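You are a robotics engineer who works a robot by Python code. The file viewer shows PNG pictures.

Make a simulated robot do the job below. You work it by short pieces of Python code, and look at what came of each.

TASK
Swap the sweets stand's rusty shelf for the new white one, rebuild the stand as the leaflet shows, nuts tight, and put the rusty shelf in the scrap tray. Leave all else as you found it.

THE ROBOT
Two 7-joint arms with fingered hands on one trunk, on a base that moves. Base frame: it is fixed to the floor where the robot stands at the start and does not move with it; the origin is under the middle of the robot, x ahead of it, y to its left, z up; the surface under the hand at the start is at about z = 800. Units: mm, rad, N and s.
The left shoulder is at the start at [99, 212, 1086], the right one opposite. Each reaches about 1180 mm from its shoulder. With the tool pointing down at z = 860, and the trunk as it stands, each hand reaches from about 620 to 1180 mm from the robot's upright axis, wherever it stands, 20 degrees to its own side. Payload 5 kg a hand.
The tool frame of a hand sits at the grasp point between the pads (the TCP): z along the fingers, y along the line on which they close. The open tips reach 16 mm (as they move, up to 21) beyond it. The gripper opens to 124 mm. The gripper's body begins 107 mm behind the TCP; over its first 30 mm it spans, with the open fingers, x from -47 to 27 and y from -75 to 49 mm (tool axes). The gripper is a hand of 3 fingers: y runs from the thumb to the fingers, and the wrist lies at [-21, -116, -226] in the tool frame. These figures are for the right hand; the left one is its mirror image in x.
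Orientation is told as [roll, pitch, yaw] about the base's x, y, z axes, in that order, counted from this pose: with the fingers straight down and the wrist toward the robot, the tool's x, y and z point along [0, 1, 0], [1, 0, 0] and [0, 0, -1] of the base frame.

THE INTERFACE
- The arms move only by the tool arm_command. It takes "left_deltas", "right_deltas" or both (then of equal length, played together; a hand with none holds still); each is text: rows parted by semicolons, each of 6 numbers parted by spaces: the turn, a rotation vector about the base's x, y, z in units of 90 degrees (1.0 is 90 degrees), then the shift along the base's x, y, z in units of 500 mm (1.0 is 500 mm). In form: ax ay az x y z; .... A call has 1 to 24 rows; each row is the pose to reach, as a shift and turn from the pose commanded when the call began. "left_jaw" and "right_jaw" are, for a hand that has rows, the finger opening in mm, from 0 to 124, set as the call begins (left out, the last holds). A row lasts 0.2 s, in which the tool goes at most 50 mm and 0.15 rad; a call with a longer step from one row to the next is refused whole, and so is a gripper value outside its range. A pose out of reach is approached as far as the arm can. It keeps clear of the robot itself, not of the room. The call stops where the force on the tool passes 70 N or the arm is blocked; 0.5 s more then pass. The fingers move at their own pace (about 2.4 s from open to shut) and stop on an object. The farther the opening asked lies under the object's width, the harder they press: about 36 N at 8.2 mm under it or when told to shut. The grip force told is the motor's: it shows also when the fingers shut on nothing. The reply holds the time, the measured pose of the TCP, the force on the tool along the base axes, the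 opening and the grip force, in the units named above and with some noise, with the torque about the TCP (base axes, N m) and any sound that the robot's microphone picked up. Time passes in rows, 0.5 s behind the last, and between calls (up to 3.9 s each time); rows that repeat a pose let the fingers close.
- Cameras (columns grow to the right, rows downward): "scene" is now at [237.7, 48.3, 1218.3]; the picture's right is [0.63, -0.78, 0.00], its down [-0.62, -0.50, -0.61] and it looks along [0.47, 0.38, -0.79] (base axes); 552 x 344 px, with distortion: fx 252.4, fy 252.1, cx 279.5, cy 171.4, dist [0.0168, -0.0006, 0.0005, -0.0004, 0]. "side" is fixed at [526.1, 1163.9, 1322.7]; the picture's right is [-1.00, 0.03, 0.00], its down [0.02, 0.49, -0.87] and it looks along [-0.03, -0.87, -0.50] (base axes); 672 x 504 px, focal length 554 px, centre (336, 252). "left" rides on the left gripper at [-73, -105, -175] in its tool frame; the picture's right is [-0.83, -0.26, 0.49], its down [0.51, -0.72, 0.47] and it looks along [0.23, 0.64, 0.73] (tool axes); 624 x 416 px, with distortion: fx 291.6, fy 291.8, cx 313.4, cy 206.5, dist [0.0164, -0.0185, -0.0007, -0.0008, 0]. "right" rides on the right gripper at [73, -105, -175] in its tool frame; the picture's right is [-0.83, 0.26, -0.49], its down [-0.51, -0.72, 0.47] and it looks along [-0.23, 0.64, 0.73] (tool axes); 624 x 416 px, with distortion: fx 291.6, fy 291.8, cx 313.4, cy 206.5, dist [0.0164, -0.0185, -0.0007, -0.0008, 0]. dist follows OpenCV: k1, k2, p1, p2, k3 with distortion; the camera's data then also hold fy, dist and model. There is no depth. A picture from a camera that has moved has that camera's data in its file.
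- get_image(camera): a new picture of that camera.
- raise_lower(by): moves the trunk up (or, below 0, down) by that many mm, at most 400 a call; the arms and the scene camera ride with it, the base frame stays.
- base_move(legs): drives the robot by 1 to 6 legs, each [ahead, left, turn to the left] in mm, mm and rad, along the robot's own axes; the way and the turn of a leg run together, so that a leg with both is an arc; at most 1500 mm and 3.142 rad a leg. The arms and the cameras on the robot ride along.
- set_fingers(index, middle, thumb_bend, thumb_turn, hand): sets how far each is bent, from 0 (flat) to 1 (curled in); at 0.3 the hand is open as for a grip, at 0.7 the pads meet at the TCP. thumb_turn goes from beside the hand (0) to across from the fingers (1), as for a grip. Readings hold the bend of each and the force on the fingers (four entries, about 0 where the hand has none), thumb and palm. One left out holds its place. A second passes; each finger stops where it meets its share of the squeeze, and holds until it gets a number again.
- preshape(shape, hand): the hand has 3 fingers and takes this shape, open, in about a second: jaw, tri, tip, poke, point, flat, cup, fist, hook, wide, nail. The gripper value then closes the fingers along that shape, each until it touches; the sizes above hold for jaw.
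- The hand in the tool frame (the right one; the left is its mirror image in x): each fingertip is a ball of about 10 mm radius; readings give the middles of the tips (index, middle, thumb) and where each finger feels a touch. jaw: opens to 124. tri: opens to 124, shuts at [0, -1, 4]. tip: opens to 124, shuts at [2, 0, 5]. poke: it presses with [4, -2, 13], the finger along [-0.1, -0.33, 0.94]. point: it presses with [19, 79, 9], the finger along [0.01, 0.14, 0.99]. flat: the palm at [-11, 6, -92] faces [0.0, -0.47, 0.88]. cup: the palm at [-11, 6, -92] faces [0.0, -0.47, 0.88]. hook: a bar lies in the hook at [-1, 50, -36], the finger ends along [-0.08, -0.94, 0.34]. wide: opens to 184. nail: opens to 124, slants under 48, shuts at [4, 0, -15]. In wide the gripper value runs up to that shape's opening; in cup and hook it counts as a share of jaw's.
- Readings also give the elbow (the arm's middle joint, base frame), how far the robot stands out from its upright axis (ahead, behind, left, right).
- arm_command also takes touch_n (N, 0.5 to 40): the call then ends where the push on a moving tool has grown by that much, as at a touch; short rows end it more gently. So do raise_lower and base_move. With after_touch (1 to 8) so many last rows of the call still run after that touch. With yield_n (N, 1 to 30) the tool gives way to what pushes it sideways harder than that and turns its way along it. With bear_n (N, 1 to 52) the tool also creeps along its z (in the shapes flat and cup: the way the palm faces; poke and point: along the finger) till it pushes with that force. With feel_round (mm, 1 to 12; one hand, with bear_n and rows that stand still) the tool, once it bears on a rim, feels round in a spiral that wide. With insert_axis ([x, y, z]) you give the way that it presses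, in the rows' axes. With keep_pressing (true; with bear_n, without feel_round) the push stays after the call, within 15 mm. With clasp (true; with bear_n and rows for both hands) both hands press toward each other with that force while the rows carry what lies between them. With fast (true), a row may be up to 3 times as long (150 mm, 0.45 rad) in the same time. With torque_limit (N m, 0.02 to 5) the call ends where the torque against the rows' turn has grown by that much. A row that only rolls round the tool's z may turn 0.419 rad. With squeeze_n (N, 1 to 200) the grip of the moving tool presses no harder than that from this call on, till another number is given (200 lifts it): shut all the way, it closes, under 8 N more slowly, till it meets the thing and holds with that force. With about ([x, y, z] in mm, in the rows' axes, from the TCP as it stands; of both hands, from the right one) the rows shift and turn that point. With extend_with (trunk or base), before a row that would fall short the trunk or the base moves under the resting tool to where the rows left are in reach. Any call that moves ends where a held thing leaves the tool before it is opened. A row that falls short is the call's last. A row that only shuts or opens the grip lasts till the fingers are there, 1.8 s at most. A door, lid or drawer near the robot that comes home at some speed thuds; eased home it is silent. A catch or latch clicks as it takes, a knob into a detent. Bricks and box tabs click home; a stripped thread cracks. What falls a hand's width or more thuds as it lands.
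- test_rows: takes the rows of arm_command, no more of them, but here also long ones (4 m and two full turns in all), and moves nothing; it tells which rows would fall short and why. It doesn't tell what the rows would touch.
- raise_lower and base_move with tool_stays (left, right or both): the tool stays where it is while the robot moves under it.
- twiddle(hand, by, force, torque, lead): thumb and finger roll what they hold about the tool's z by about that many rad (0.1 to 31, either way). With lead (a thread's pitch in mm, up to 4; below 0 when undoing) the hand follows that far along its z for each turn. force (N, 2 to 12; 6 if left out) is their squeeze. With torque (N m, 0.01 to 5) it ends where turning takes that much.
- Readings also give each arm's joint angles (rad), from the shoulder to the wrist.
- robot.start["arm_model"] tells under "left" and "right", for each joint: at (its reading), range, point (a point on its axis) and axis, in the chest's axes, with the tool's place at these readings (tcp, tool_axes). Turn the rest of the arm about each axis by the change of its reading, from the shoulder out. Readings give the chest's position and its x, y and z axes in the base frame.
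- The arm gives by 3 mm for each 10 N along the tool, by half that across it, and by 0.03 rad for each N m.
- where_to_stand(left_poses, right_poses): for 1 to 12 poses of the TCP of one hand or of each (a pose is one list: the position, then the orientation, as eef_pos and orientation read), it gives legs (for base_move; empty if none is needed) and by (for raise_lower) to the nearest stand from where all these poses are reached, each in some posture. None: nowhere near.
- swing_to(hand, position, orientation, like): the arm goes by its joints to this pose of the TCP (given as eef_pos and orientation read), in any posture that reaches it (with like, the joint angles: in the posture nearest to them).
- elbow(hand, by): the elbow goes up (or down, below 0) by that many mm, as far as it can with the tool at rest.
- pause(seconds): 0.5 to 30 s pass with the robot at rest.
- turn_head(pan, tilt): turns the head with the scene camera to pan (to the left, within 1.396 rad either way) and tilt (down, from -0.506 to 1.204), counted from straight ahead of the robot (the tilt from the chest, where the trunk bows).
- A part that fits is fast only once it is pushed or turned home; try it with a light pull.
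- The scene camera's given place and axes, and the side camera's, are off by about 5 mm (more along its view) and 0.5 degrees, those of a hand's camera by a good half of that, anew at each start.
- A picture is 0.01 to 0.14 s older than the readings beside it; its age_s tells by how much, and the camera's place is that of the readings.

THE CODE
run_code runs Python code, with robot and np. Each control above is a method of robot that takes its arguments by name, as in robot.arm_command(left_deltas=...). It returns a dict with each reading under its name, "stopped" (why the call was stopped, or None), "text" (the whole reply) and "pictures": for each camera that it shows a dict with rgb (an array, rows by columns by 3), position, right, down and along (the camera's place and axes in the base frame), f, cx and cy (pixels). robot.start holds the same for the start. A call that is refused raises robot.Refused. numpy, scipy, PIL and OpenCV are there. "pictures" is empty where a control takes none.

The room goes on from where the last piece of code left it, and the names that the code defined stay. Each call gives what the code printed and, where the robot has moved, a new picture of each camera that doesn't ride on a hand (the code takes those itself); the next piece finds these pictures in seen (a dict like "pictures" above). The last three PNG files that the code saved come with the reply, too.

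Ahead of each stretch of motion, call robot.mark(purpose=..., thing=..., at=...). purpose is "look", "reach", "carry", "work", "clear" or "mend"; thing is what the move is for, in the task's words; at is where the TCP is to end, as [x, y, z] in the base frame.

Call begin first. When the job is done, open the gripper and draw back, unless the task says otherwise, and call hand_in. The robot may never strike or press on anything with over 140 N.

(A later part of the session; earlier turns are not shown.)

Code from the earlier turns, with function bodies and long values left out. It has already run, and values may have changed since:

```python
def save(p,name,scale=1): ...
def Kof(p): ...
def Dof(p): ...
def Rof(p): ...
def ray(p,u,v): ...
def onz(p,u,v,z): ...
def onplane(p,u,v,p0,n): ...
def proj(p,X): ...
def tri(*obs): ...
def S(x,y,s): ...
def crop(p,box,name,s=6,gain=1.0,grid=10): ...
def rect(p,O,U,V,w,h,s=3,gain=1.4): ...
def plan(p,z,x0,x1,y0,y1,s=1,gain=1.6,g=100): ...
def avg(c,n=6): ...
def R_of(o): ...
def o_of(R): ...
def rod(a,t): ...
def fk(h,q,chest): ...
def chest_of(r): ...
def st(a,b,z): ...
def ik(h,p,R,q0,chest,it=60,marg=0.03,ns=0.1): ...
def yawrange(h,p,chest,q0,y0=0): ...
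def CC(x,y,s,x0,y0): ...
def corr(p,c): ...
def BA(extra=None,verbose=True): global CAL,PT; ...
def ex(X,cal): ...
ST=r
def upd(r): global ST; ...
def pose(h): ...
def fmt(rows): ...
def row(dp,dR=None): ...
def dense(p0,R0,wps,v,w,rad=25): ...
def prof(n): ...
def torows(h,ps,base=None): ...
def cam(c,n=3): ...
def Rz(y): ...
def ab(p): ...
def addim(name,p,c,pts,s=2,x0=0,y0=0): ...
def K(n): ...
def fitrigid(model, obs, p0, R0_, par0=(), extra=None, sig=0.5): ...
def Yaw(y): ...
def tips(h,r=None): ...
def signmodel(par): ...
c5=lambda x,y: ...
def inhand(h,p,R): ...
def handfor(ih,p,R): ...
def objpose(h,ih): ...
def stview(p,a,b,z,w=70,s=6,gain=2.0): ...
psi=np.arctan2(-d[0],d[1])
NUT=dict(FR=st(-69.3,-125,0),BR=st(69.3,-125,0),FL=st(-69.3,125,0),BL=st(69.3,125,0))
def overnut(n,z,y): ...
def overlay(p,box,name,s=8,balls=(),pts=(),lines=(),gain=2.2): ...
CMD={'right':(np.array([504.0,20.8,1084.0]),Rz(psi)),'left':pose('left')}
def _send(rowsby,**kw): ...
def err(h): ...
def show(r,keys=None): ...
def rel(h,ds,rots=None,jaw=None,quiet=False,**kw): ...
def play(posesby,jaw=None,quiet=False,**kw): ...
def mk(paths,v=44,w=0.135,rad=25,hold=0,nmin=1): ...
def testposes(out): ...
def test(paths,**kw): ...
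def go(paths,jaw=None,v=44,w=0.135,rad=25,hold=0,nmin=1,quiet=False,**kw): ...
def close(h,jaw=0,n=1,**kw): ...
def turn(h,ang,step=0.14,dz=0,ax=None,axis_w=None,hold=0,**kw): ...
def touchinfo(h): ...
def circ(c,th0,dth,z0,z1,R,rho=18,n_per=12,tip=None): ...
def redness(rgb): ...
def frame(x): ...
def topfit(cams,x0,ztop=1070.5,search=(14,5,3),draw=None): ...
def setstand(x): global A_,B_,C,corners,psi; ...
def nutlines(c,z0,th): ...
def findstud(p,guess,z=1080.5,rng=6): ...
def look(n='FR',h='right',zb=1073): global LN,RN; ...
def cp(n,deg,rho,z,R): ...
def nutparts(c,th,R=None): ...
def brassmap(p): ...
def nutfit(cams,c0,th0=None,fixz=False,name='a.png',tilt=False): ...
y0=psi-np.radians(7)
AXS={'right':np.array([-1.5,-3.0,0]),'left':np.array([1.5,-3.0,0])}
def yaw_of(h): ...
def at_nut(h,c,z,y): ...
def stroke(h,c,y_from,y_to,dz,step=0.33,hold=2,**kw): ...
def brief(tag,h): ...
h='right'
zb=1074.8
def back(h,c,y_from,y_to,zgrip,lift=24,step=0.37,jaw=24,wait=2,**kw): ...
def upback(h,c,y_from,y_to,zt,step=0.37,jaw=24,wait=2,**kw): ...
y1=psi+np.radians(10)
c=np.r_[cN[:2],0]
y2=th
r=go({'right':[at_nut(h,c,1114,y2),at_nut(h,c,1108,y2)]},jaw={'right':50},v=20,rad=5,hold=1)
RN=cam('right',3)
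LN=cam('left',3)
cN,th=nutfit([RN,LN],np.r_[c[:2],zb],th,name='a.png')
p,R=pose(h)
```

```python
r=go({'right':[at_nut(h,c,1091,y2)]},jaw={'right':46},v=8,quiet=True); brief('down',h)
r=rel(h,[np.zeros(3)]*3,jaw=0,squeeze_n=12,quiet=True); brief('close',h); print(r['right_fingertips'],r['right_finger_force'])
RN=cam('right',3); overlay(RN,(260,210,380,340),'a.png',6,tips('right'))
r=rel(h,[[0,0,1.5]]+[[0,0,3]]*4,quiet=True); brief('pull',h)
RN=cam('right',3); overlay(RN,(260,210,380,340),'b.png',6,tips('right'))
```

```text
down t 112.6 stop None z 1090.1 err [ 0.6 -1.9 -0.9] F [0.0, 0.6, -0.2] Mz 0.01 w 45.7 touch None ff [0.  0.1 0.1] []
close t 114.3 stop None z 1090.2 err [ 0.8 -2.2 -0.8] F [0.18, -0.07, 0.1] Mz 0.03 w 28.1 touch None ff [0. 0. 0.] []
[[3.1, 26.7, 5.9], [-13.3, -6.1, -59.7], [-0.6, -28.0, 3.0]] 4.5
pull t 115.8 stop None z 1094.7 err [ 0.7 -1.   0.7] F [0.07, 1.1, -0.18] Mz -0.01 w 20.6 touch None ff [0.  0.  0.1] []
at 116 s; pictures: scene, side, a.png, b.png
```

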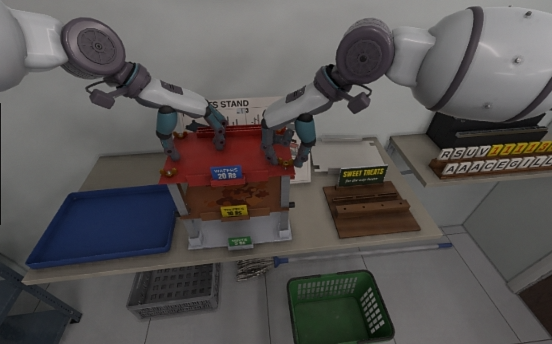

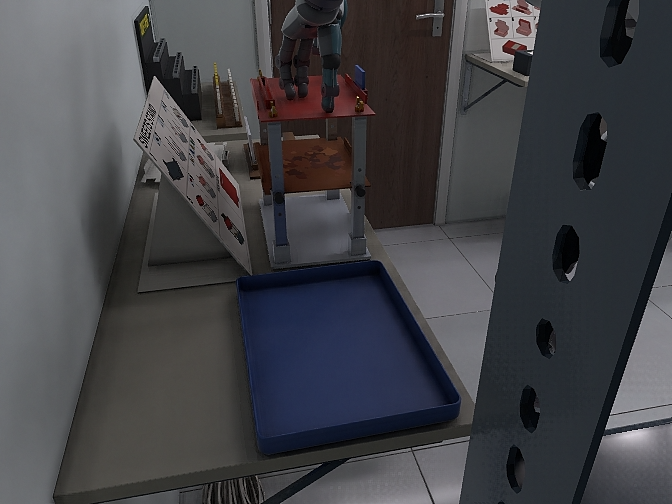

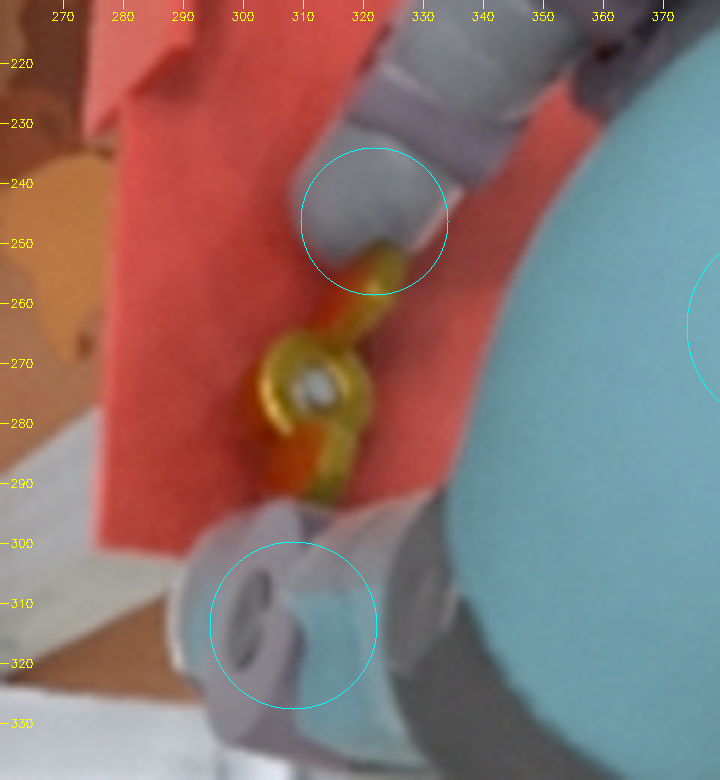

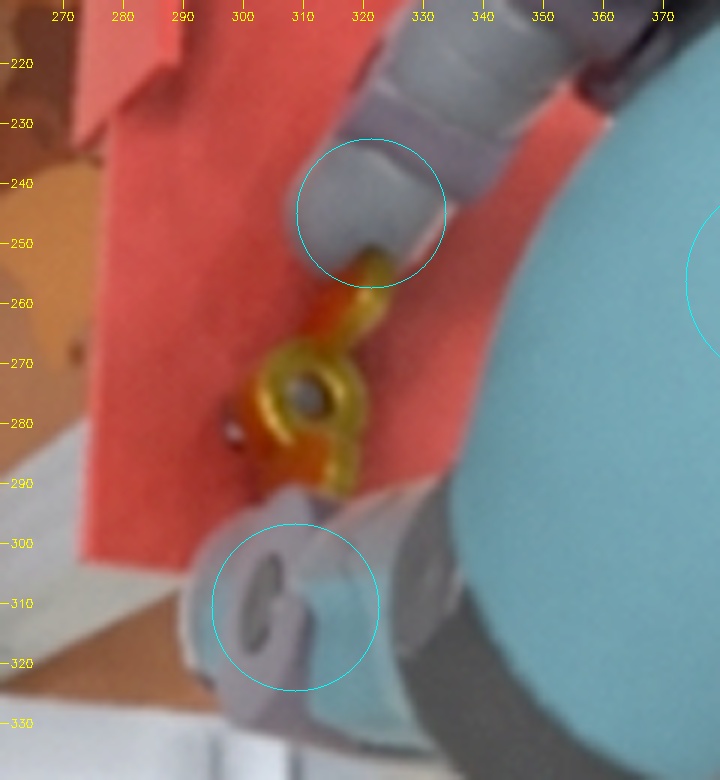

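```python
print([l for l in ST['text'].split('\n') if l.startswith('right')])
robot.mark(purpose='carry',thing='front right wing nut',at=[530,-190,826])
r=rel(h,[[0,0,4],[0,0,9],[0,0,16],[0,0,24],[0,0,28]],quiet=True); brief('lift',h); print(r['right_fingertips'],r['right_finger_force'])
RN=cam('right',3); LN=cam('left',3); overlay(RN,(260,210,380,340),'b.png',6,tips('right'))
cH,thH=nutfit([RN,LN],np.r_[c[:2],1106],th,name='a.png',tilt=True)
p,R=pose(h); print('nut in tool',(R.T@(cH-p)).round(1))
overlay(LN,(350,10,420,95),'c.png',10,gain=1.8)
```

```text
['right_eef_pos: [491.3, 18.6, 1094.7]', 'right_orientation: [0.0, -0.001, 1.405]', 'right_force: [0.3, 1.6, -0.1]', 'right_mean force: [0.07, 1.1, -0.18]', 'right_moment: [0.01, 0.0, -0.01]', 'right_grip_width: 20.6', 'right_finger_force: 0.0', 'right_shape: tip', 'right_bend: [0.57, 0.94, 0.63, 1.0]', 'right_finger forces: [0.0, 0.0, 0.0, 0.0, 0.1, 0.0]', 'right_fingertips: [[3.0, 26.3, 7.4], [-12.1, -3.9, -59.3], [-1.1, -26.9, 5.0]]', 'right_joint angles: [2.007, 0.972, -1.538, 2.082, 1.689, -0.974, -0.112]', 'right_elbow: [350.6, -515.0, 1293.7]', "right joints allow a turn about the tool's z of: [2.793, -3.142]"]
lift t 117.3 stop None z 1121.1 err [ 0.3 -1.7 -0.9] F [0.3, -0.4, 0.3] Mz -0.04 w 0.0 touch None ff [0.  0.1 0. ] []
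[[0.6, 22.2, 7.1], [-13.5, -3.6, -57.2], [-2.7, -30.1, 7.6]] 0.2
nut [ 492.    16.9 1100.1] ab [ -69.6 -128.3 1100.1] wing deg rel stand 92.5 score 1.05 ('tilt deg', array([ 34. , -15.2]))
nut in tool [-1.3 -0.9 21. ]
at 117 s; pictures: scene, side, b.png, a.png, c.png
```

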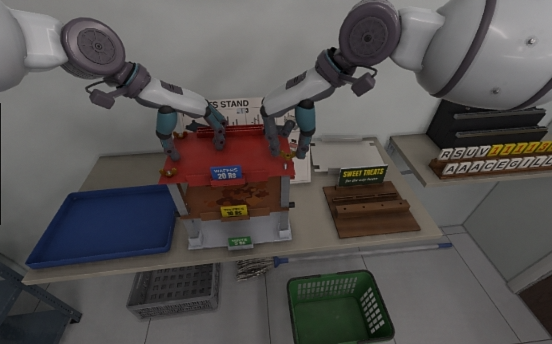

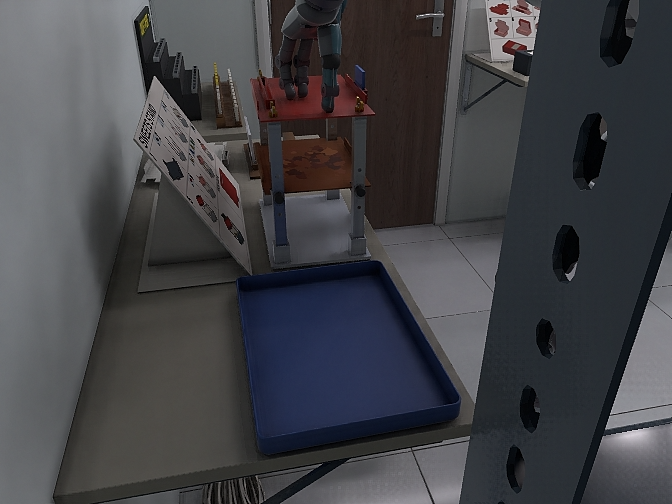

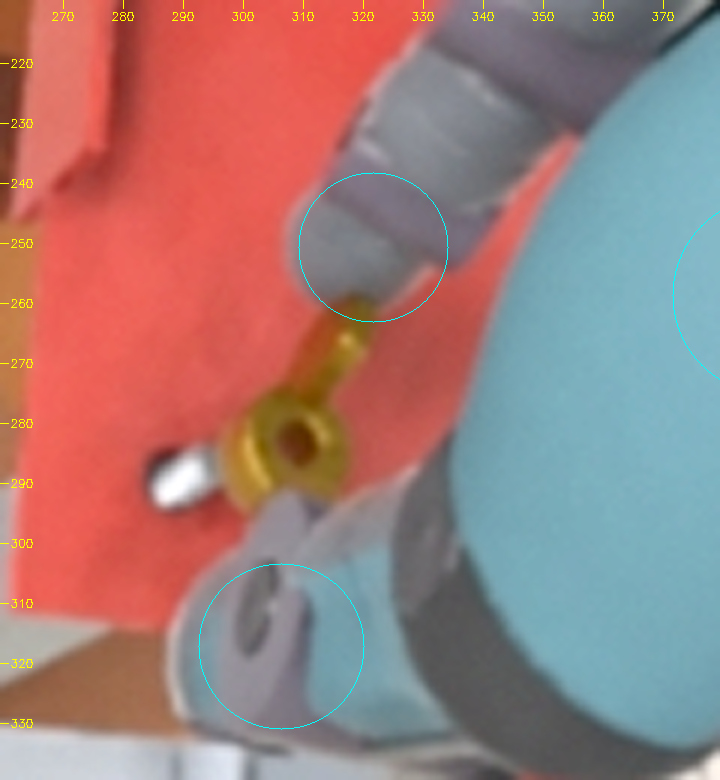

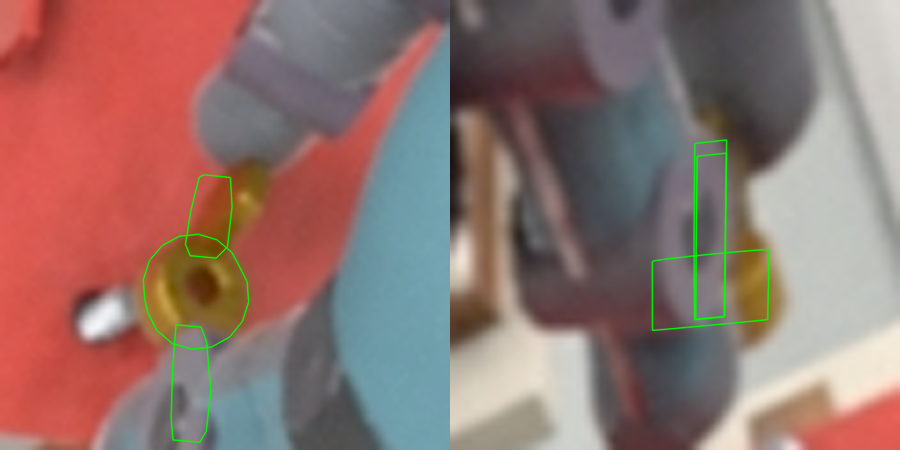

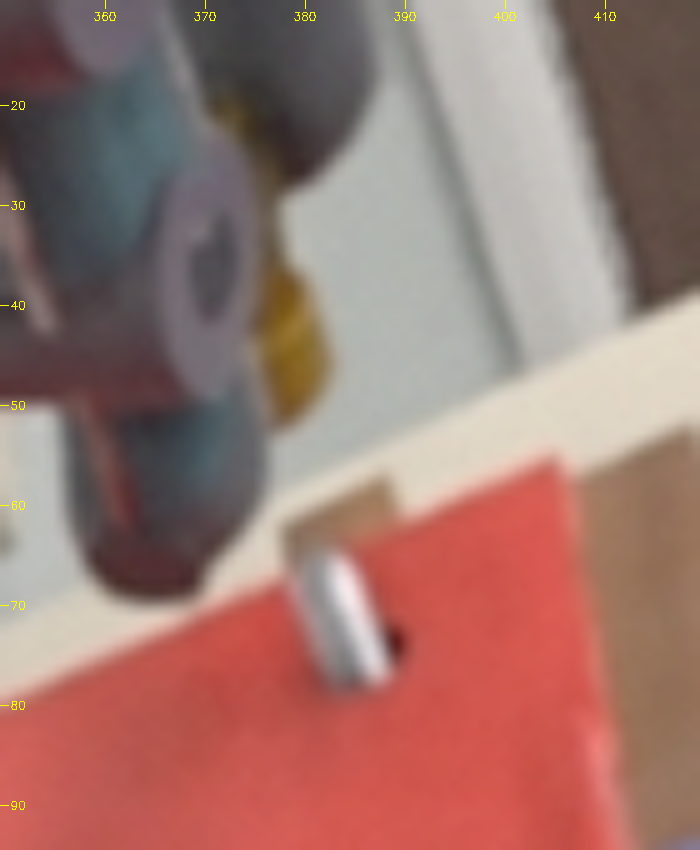

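```python
BU=PT['bFR']-PT['bFL']; BU[2]=0; BU/=np.linalg.norm(BU); BD=np.array([-BU[1],BU[0],0]); yB=np.arctan2(BD[1],BD[0]); print(np.degrees(yB))
def bd(u,d,z): q=PT['bFL']+u*BU+d*BD; q[2]=z; return q
Rb=Rz(yB+np.pi/2)
path={'right':[([497,-70,1128],None),(bd(50,30,1020),Rb),(bd(60,30,842),Rb)]}
test(path)
r=go(path,rad=40,hold=1)
RN=cam('right',3); overlay(RN,(200,150,440,400),'a.png',4,tips('right'))
sN=cam('scene',3); overlay(sN,(320,180,400,250),'b.png',10,tips('right'),gain=1.6)
```

```text
9.983659228862184
['every row is in reach']
t 120.2 stopped: None
right pos [524.3, -197.2, 842.2] ori [-0.001, 0.001, 1.749] err [-0.7 -1.1  0.2] [-0.001 -0.001  0.004] F [-0.6, 0.0, -0.8] M [-0.01, -0.02, 0.01] w 0.0 gf 11.8 q [1.621, 1.19, -1.602, 1.782, 1.998, -0.934, -1.22]
at 120 s; pictures: scene, side, a.png, b.png
```

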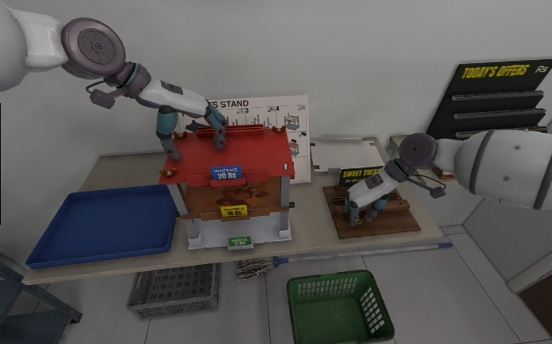

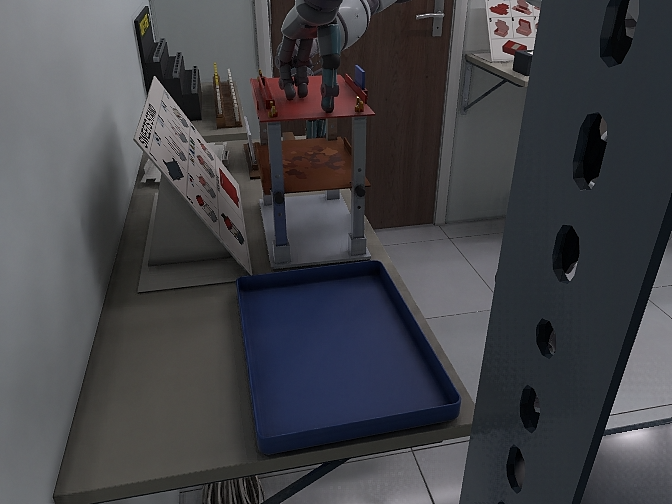

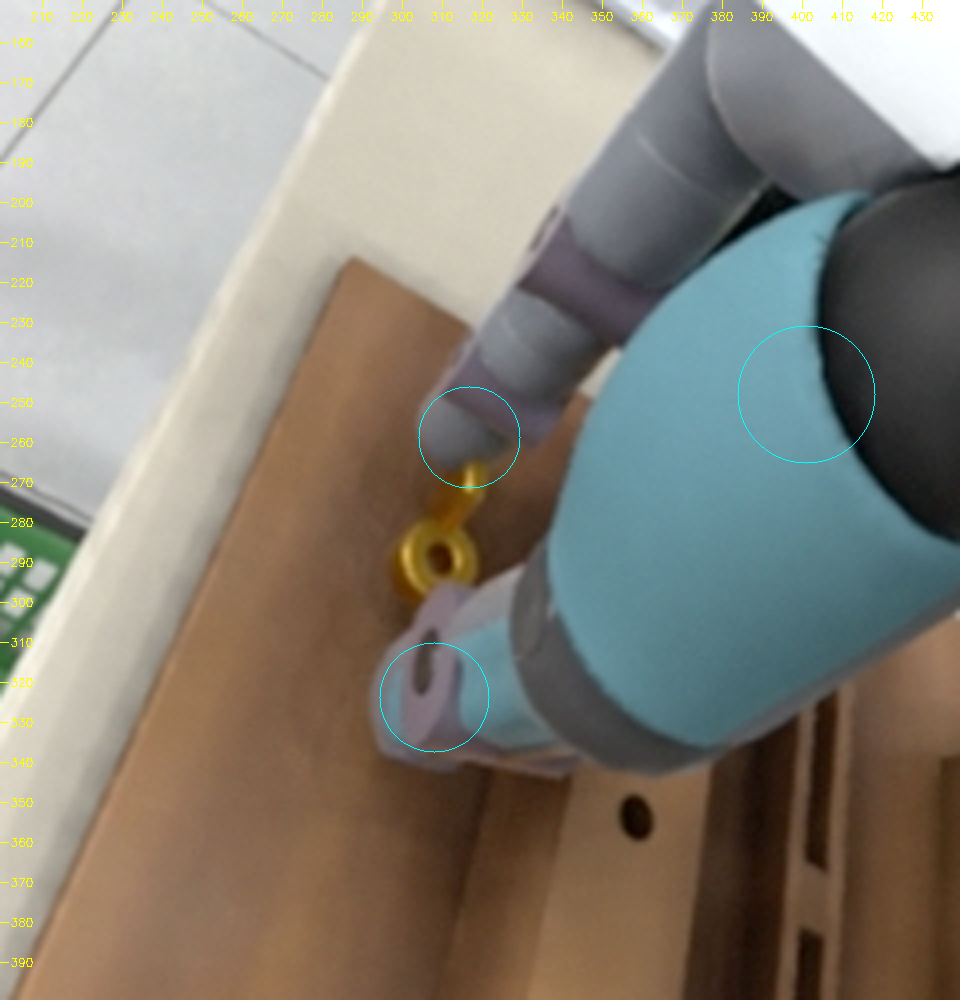

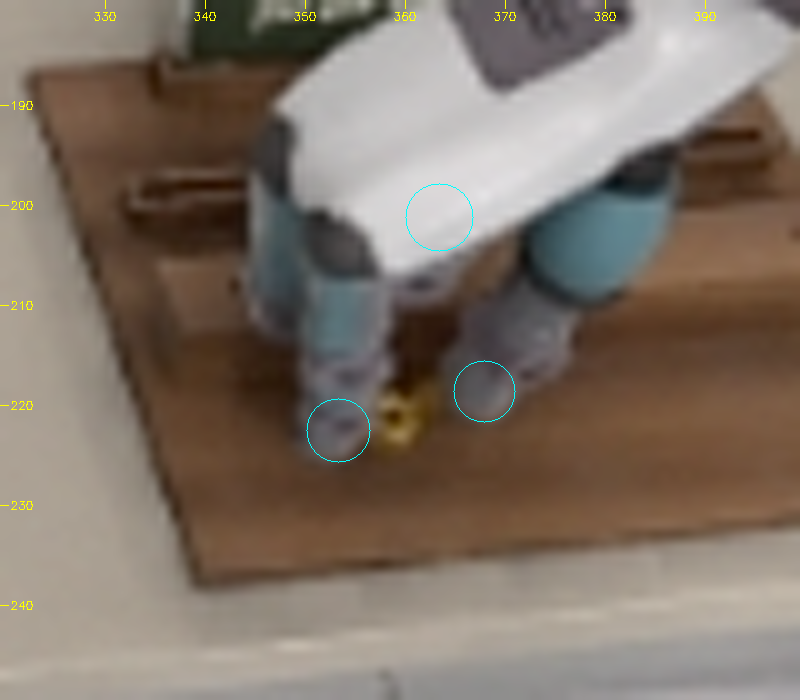

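```python
touchinfo(h)
r=rel(h,[[0,0,-z] for z in (3,6,8,10,12,14,16,18,20,22)],touch_n=2,quiet=True); brief('down',h)
RN=cam('right',3); overlay(RN,(260,210,380,340),'a.png',5,tips('right'))
```

```text
[[1.7, 14.6, 7.1], [-11.9, -2.8, -71.1], [-6.0, -33.2, 6.9]] None [0.0, 0.1, 0.0, 0.0, 0.1, 0.0]
down t 122.0 stop stopped in row 6 (right hand): the force on the tool changed by as much as was asked; the commanded pose now lies on the row's line, as far along as the tool got z 830.1 err [-0.1 -0.   0.1] F [-0.4, -0.1, 0.2] Mz 0.03 w 0.0 touch None ff [0.  0.1 0. ] []
at 122 s; pictures: scene, side, a.png
```

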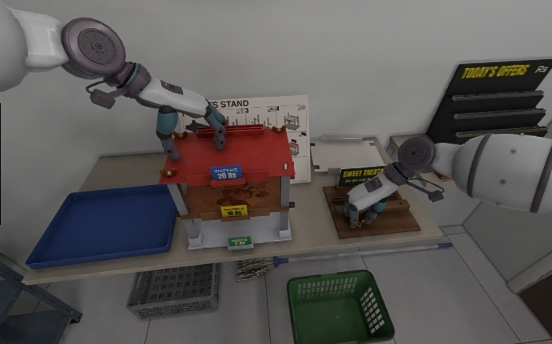

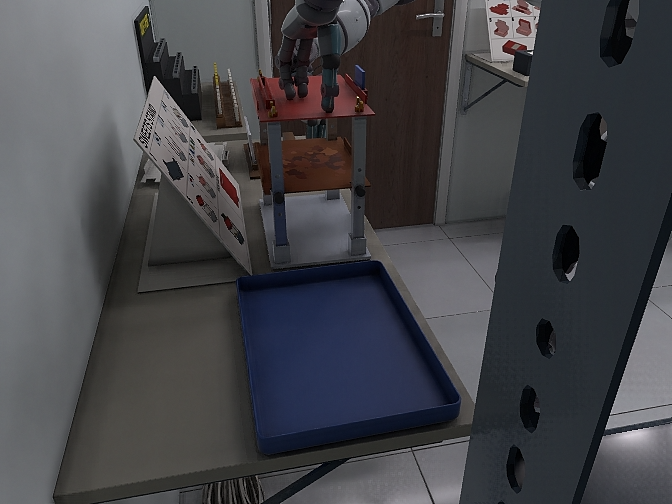

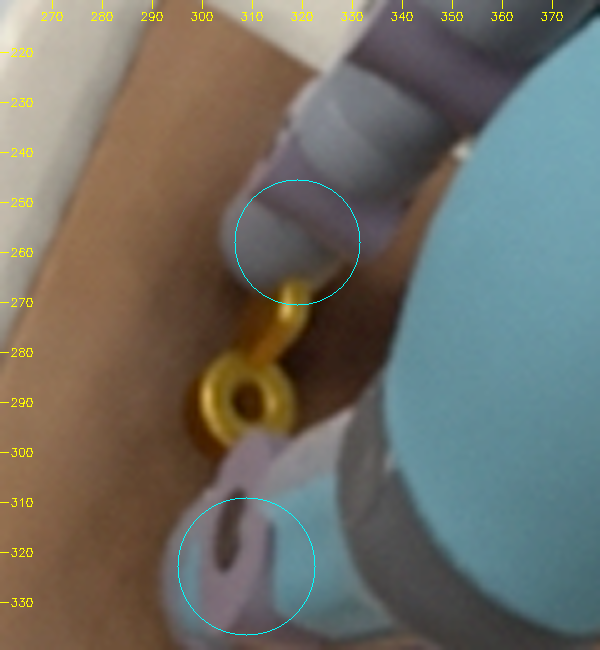

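```python
robot.mark(purpose='clear',thing='front right wing nut',at=list(bd(60,30,870)))
r=rel(h,[np.zeros(3)]*5,jaw=58,quiet=True); brief('open',h)
p0=CMD[h][0]
r=rel(h,[[0,0,10],[0,0,25]],quiet=True)
RN=cam('right',3); PARK={}
PARK['FR']=nutfit([RN],bd(62,30,807.3),yB+np.pi/2,fixz=True,name='b.png')
NUT['BR']=st(69.3,-125,0); c=NUT['BR']; AXS[h]=np.array([1.2,0,0])
ya=psi+np.radians(30)
robot.mark(purpose='reach',thing='back right wing nut',at=list(c+[0,0,1089]))
path={h:[(p0+[5,10,130],None),([600,-90,1130],Rz(ya+.2)),(c+[-5,-15,1135],Rz(ya)),at_nut(h,c,1114,ya)]}
test(path)
r=go(path,jaw={h:18},rad=35,hold=1); touchinfo(h)
RN=cam('right',3); LN=cam('left',3); cN,th=nutfit([RN,LN],np.r_[c[:2],1070.5],psi+np.pi/2,name='a.png')
p,R=pose(h); print('nut in tool',(R.T@(cN-p)).round(1))
```

```text
open t 124.0 stop None z 830.4 err [-0.1 -0.   0.4] F [-0.07, 0.0, -0.15] Mz 0.01 w 56.4 touch None ff [0.1 0.  0. ] []
nut [ 523.4 -203.7  807.3] ab [ -72.4 -351.   807.3] wing deg rel stand 90.9 score -4.61 
['every row is in reach']
t 128.1 stopped: None
right pos [628.6, 37.0, 1116.2] ori [0.001, -0.003, 0.676] err [-1.  -3.4  2.2] [ 0.003 -0.002 -0.001] F [-0.2, 0.4, 0.2] M [0.03, -0.01, 0.03] w 17.9 gf 0.0 q [2.051, 0.833, -1.552, 1.895, 1.26, -1.101, 0.675]
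[[3.2, 19.0, 5.6], [-12.1, -6.3, -58.6], [-0.3, -16.1, 3.4]] None [0.1, 0.0, 0.0, 0.0, 0.1, 0.0]
nut [ 628.6   42.1 1069.8] ab [  69.2 -124.3 1069.8] wing deg rel stand 89.5 score -1.23 
nut in tool [ 3.9  3.  46.4]
at 128 s; pictures: scene, side, b.png, a.png
```

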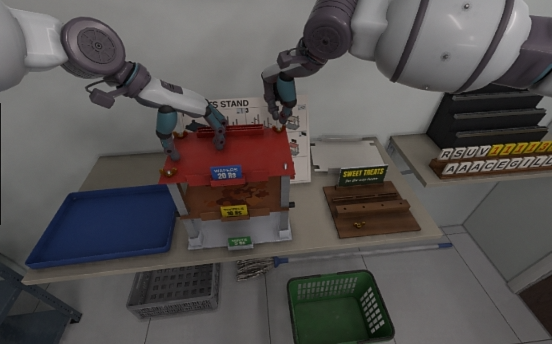

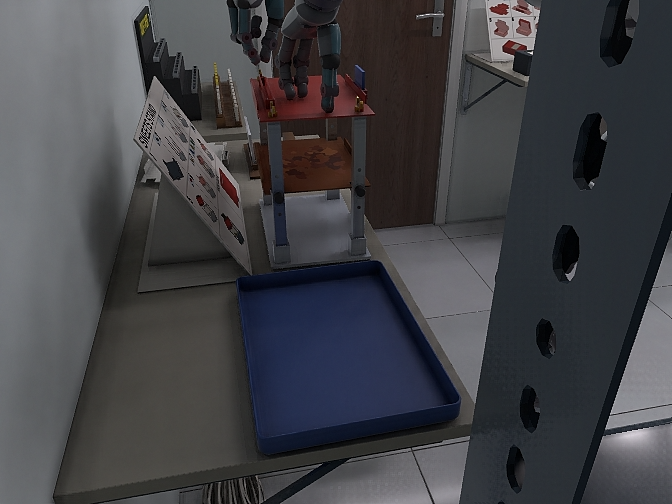

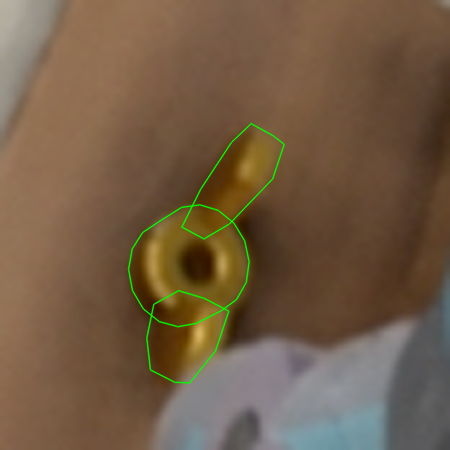

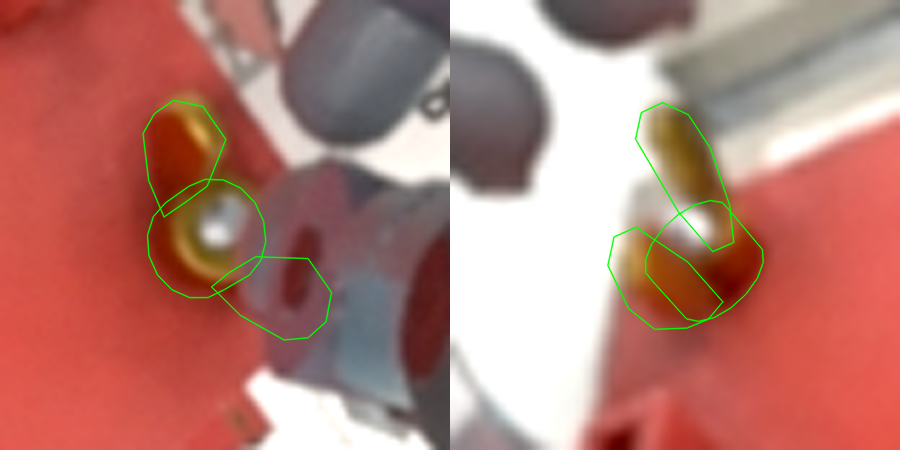

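```python
c=np.r_[cN[:2],0]; NUT['BR']=c; AXS[h]=np.array([1.5,1.5,0])
robot.mark(purpose='work',thing='back right wing nut',at=list(c+[0,0,1090]))
r=play({h:[at_nut(h,c,z,ya) for z in (1108,1102,1097,1093,1090,1089.5)]},touch_n=4,quiet=True); brief('down',h)
RN=cam('right',3); overlay(RN,(260,210,380,340),'b.png',5,tips('right'))
if not r['stopped']:
    yE=psi+np.radians(175)
    testposes({h:[at_nut(h,c,1090,y) for y in np.linspace(ya,yE,12)]})
    r=stroke(h,c,ya,ya+0.9,0,step=0.14,hold=0,torque_limit=0.35); brief('break',h); print(r['right_fingertips'])
    RN=cam('right',3); overlay(RN,(260,210,380,340),'c.png',5,tips('right'))
```

```text
down t 129.7 stop None z 1089.6 err [-1.4  2.   0.1] F [0.3, -0.9, 0.6] Mz 0.0 w 19.4 touch None ff [0.  0.1 0.1] []
['every row is in reach']
break t 132.4 stop None z 1088.2 err [-0.   0.1 -1.3] F [-0.7, 0.1, 0.1] Mz -0.01 w 18.9 touch [[8.8, 13.3, 4.9], None, [-7.3, -13.9, 2.4]] ff [1.3 0.1 1.1] []
[[3.5, 18.3, 4.6], [-12.7, -2.9, -57.4], [0.0, -19.0, 3.1]]
at 132 s; pictures: scene, side, b.png, c.png
```

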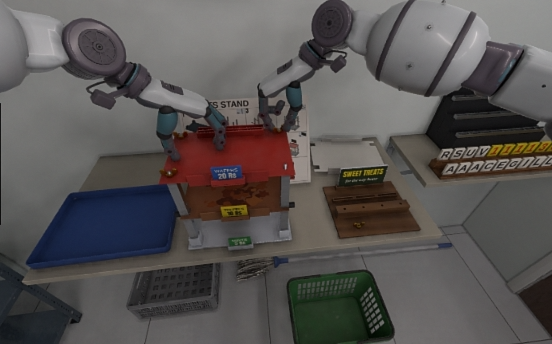

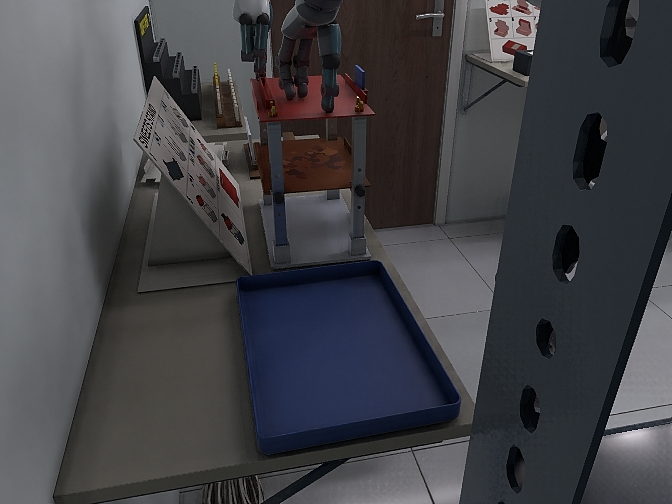

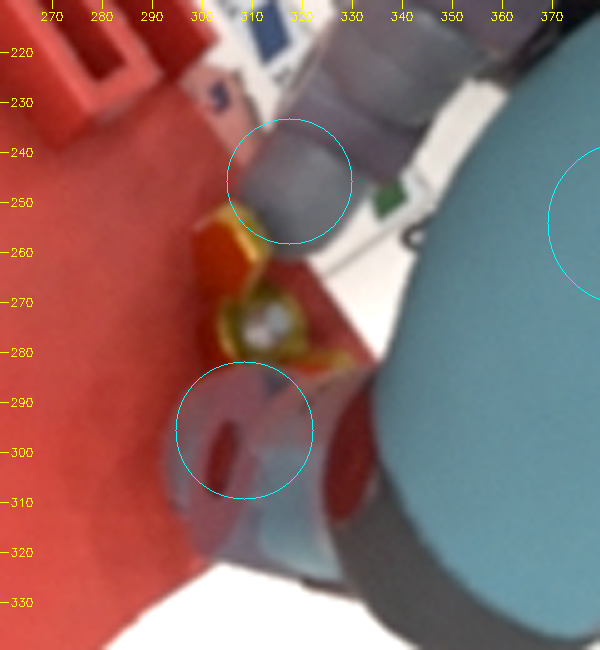

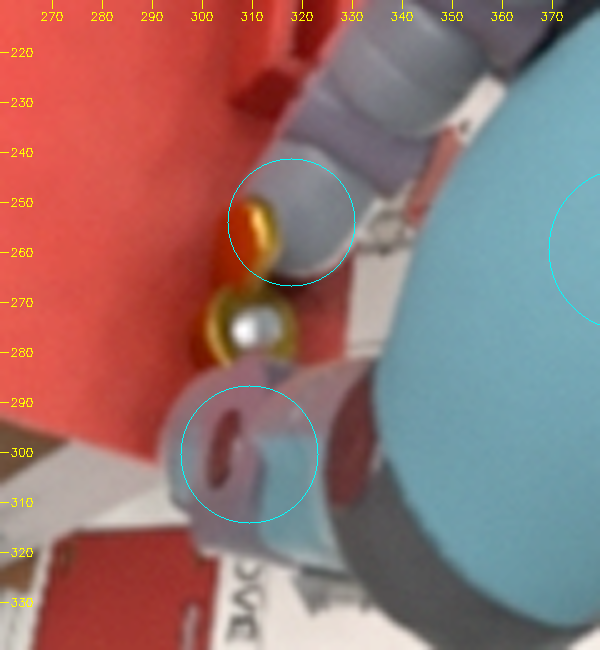

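```python
def hop(h,c,y_from,y_to,z,lift=25,step=0.39,down=True,**kw):
    z0=CMD[h][0][2]; zt=z+lift; sg=np.sign(y_to-y_from)
    ps=[at_nut(h,c,z0+3,y_from+sg*.1),at_nut(h,c,z0+(zt-z0)*.6,y_from+sg*.2),at_nut(h,c,zt,y_from+sg*.33)]
    ya,yb_=y_from+sg*.33,y_to-sg*(.1 if down else 0); n=int(np.ceil(abs(yb_-ya)/step)); tt=np.r_[.8,np.ones(max(n-1,0)),.6]; tt=np.cumsum(tt)/tt.sum()
    ps+=[at_nut(h,c,zt,ya+(yb_-ya)*t) for t in tt]
    if down: ps+=[at_nut(h,c,z+lift*f,y_to) for f in (.7,.28,0)]
    return play({h:ps},quiet=True,**kw)
def both(n=2): 
    global RN,LN
    RN=cam('right',n); LN=cam('left',n); return [RN,LN]
yS=yE-np.radians(197); LAG=np.radians(37.5)
r=stroke(h,c,ya+0.9,yE,0.3,hold=0,torque_limit=0.3); brief('turn',h)
turns=(175+37.5-90)/360; z=1089.8; pics=[]
for k in range(3):
    r=hop(h,c,yE,yS,z); brief('hop',h)
    if r['stopped'] or np.linalg.norm(r[h+'_force'])>4: break
    print('turns',round(turns,2)); cN,th=nutfit(both(),np.r_[c[:2],1070+turns*1.2],yE+LAG,name='n%d.png'%k)
    r=stroke(h,c,yS,yE,0.5,hold=0,torque_limit=0.3); brief('turn',h); z+=0.5; turns+=0.5
    if r['stopped']: break
```

```text
turn t 134.1 stop None z 1090.4 err [0.  0.5 0.6] F [0.6, -0.1, 1.0] Mz -0.06 w 15.3 touch [[9.4, 12.4, 5.4], None, [-7.7, -14.1, 5.4]] ff [0.5 0.  1.3] []
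hop t 138.0 stop None z 1088.3 err [ 1.7 -1.6 -1.5] F [-0.5, -0.4, -0.5] Mz -0.01 w 18.0 touch None ff [0. 0. 0.] []
turns 0.34
nut [ 641.5   38.3 1057.8] ab [  81.4 -129.9 1057.8] wing deg rel stand 147.8 score -1.32 
turn t 141.7 stop None z 1091.7 err [-0.3  1.8  1.4] F [-0.1, 0.2, -0.6] Mz -0.02 w 17.2 touch [[8.1, 7.4, 5.0], None, [-3.4, -5.8, 2.0]] ff [2.7 0.  2. ] []
hop t 142.8 stop stopped in row 3 (right hand): the held thing left the tool; the commanded pose is now the measured one z 1100.9 err [ 0.  -0.  -0.4] F [0.2, -0.2, -1.2] Mz -0.01 w 15.3 touch None ff [0.1 0.  0.1] []
at 143 s; pictures: scene, side, n0.png
```

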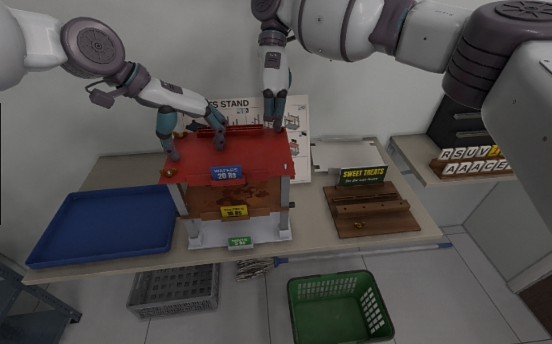

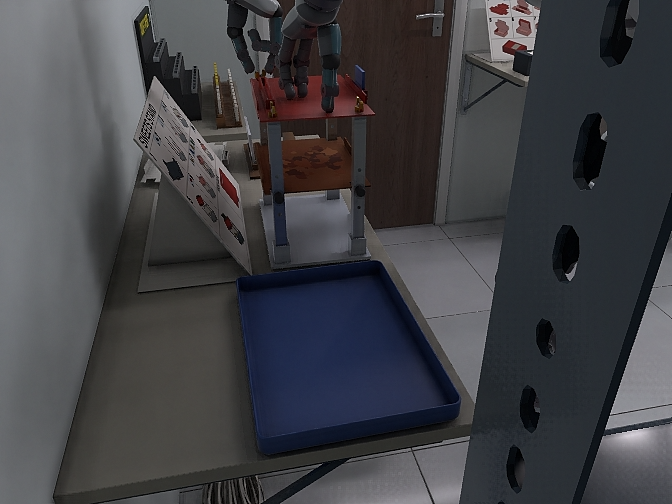

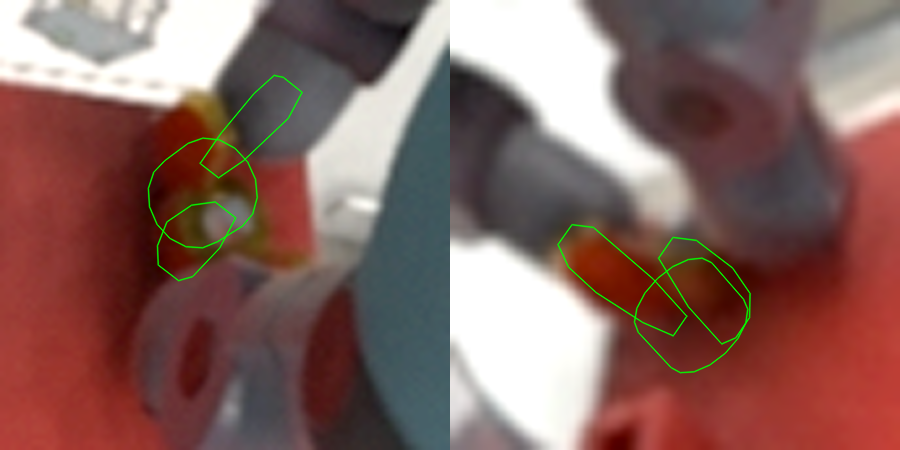

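```python
ycur=yaw_of(h)%(2*np.pi); print(np.degrees(ycur-psi))
ps=[at_nut(h,c,1108,ycur-.08),at_nut(h,c,z+26,ycur-.2)]+[at_nut(h,c,z+26,y) for y in np.linspace(ycur-.2,yS,10)[1:]]
r=play({h:ps},jaw={h:25},quiet=True); brief('hop',h)
cN,th=nutfit(both(3),np.r_[c[:2],1071],name='a.png')
```

```text
166.34191884236375
hop t 146.0 stop None z 1113.9 err [-0.1 -0.5 -2.4] F [0.4, -0.3, -0.3] Mz -0.02 w 25.9 touch None ff [0. 0. 0.] []
nut [ 632.5   38.2 1065.3] ab [  72.5 -128.7 1065.3] wing deg rel stand 60.4 score -2.28
at 146 s; pictures: scene, side, a.png
```

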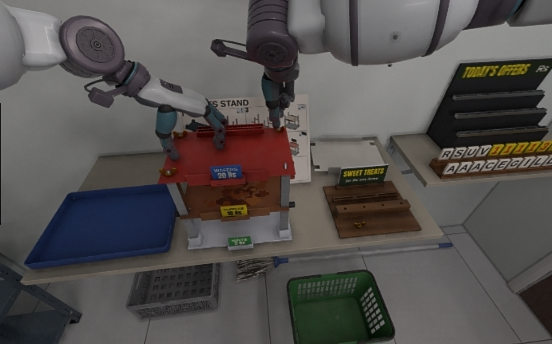

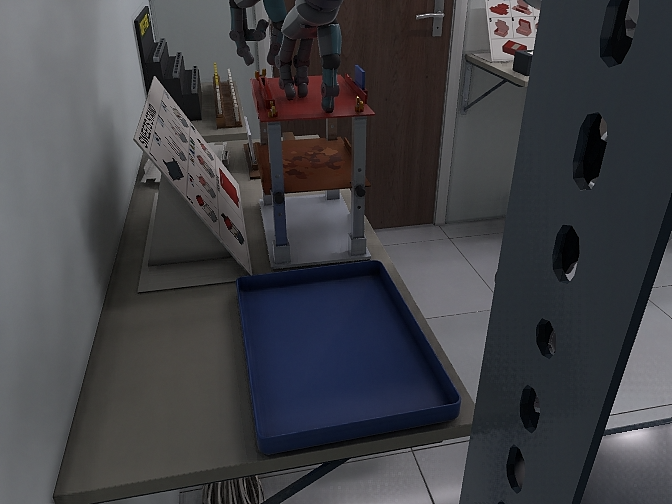

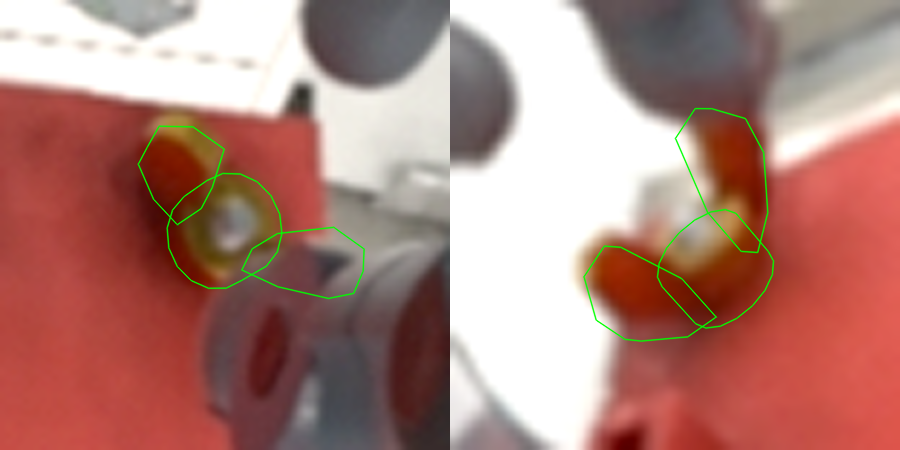

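```python
r=play({h:[at_nut(h,c,z+25*f,yS) for f in (.7,.28,0)]},quiet=True); brief('down',h)
turns=0.89
for k in range(5):
    if k:
        r=hop(h,c,yE,yS,z,jaw={h:25}); brief('hop',h)
    if r['stopped'] or np.linalg.norm(r[h+'_force'])>4: break
    r=stroke(h,c,yS,yE,0.5,hold=0,torque_limit=0.3,jaw={h:20}); z+=0.55; turns+=0.5; brief('turn %.2f'%turns,h)
    if r['stopped'] or not r.get(h+'_touch'): break
both(); overlay(RN,(260,210,380,340),'b.png',5,tips('right'))
```

```text
down t 147.1 stop None z 1088.5 err [-1.  -1.  -1.8] F [-0.5, -0.3, 0.0] Mz -0.02 w 25.9 touch None ff [0. 0. 0.] []
turn 1.39 t 150.1 stop None z 1088.0 err [-0.9 -1.4 -2.8] F [-0.4, 0.6, 0.0] Mz -0.02 w 21.2 touch [[9.1, 13.1, 4.7], None, [-8.0, -15.7, 3.1]] ff [1.2 0.1 0.7] []
hop t 153.9 stop None z 1090.0 err [-0.2  0.6 -0.8] F [-0.4, -0.5, -0.7] Mz -0.02 w 26.5 touch None ff [0.1 0.1 0. ] []
turn 1.89 t 157.1 stop None z 1089.1 err [-0.7 -1.2 -2.2] F [-2.0, 1.4, 0.2] Mz -0.06 w 16.4 touch [[7.7, 12.8, 5.1], None, [-8.2, -12.5, 3.2]] ff [2.1 0.1 0.6] []
hop t 160.9 stop None z 1091.1 err [-1.9 -0.2 -0.3] F [-0.6, 0.6, -0.1] Mz -0.01 w 24.7 touch None ff [0. 0. 0.] []
turn 2.39 t 163.9 stop None z 1090.5 err [-2.  -1.  -1.4] F [-0.2, 0.0, 0.2] Mz -0.03 w 14.9 touch [[9.1, 11.7, 5.7], None, [-6.9, -12.9, 4.3]] ff [1.  0.  1.3] []
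hop t 167.8 stop None z 1090.0 err [-1.1 -0.1 -1.9] F [-0.4, 0.3, 1.0] Mz 0.03 w 23.9 touch None ff [0. 0. 0.] []
turn 2.89 t 170.8 stop None z 1091.4 err [-2.   0.5 -1. ] F [0.0, -1.2, 0.9] Mz -0.04 w 21.3 touch [[9.4, 13.3, 4.9], None, [-6.7, -15.0, 2.3]] ff [0.7 0.  1.3] []
hop t 174.7 stop None z 1091.9 err [-0.3  0.  -0.6] F [-0.1, -0.7, 0.3] Mz 0.01 w 27.4 touch None ff [0.  0.  0.1] []
turn 3.39 t 177.6 stop None z 1092.7 err [-0.5 -0.8 -0.3] F [0.3, 0.7, -0.4] Mz -0.04 w 18.6 touch [[9.4, 14.1, 6.1], None, [-7.6, -13.9, 3.2]] ff [1.4 0.  0.8] []
at 178 s; pictures: scene, side, b.png
```

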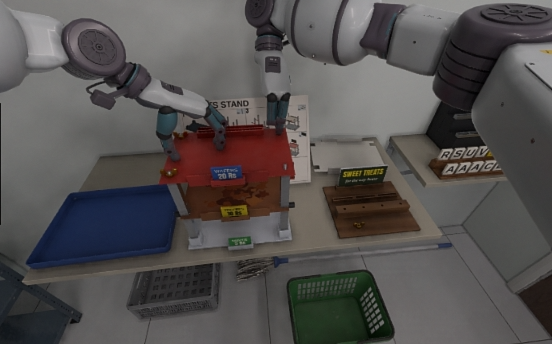

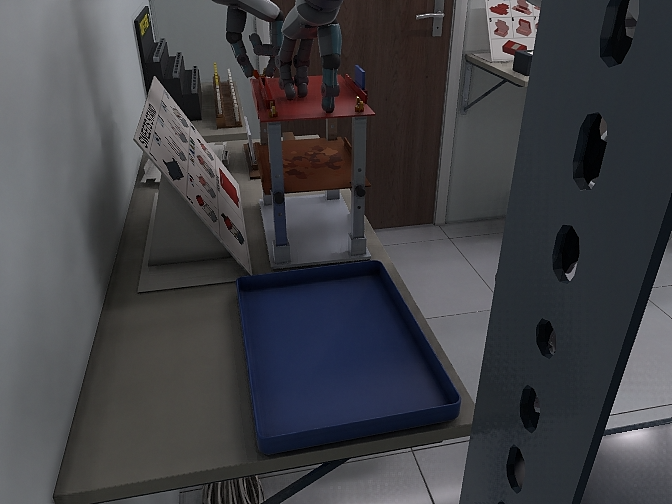

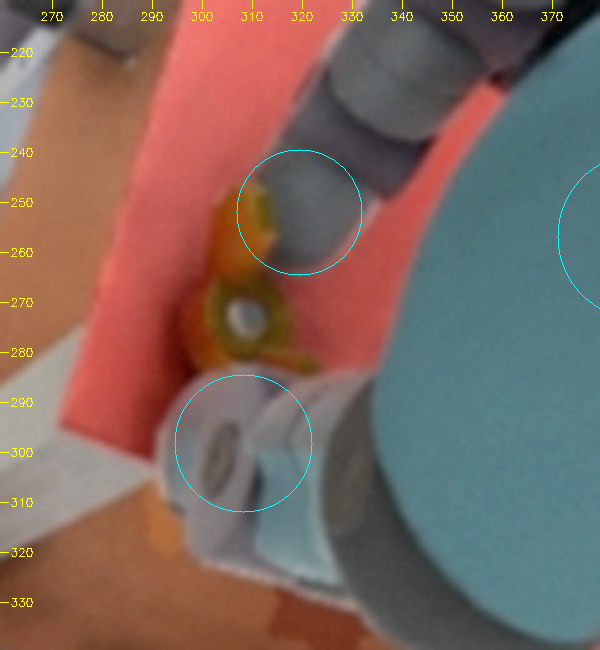

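```python
for k in range(2):
    r=hop(h,c,yE,yS,z,jaw={h:25}); brief('hop',h)
    if r['stopped'] or np.linalg.norm(r[h+'_force'])>4: break
    r=stroke(h,c,yS,yE,0.5,hold=0,torque_limit=0.3,jaw={h:20}); z+=0.45; turns+=0.5; brief('turn %.2f'%turns,h)
    both(); overlay(RN,(260,210,380,340),'b%d.png'%k,5,tips('right'))
    if r['stopped'] or not r.get(h+'_touch'): break
```

```text
hop t 181.4 stop None z 1092.7 err [ 1.6 -1.4 -0.3] F [0.1, -0.4, 0.2] Mz 0.01 w 24.9 touch None ff [0.  0.1 0. ] []
turn 3.89 t 184.3 stop None z 1092.3 err [-0.1 -0.5 -1.2] F [-0.7, 0.8, -0.3] Mz -0.06 w 13.1 touch [[7.4, 11.9, 5.5], None, [-6.8, -12.6, 3.1]] ff [1.9 0.  0.8] []
hop t 188.4 stop None z 1092.8 err [-1.5 -0.7 -0.7] F [-0.3, 0.2, -0.2] Mz 0.03 w 26.4 touch None ff [0.  0.1 0. ] []
turn 4.39 t 190.3 stop stopped in row 7 (right hand): the held thing left the tool; the commanded pose is now the measured one z 1095.6 err [ 0.  0. -0.] F [0.2, 0.1, -0.1] Mz -0.01 w 17.4 touch None ff [0.1 0.1 0.1] []
at 190 s; pictures: scene, side, b0.png, b1.png
```

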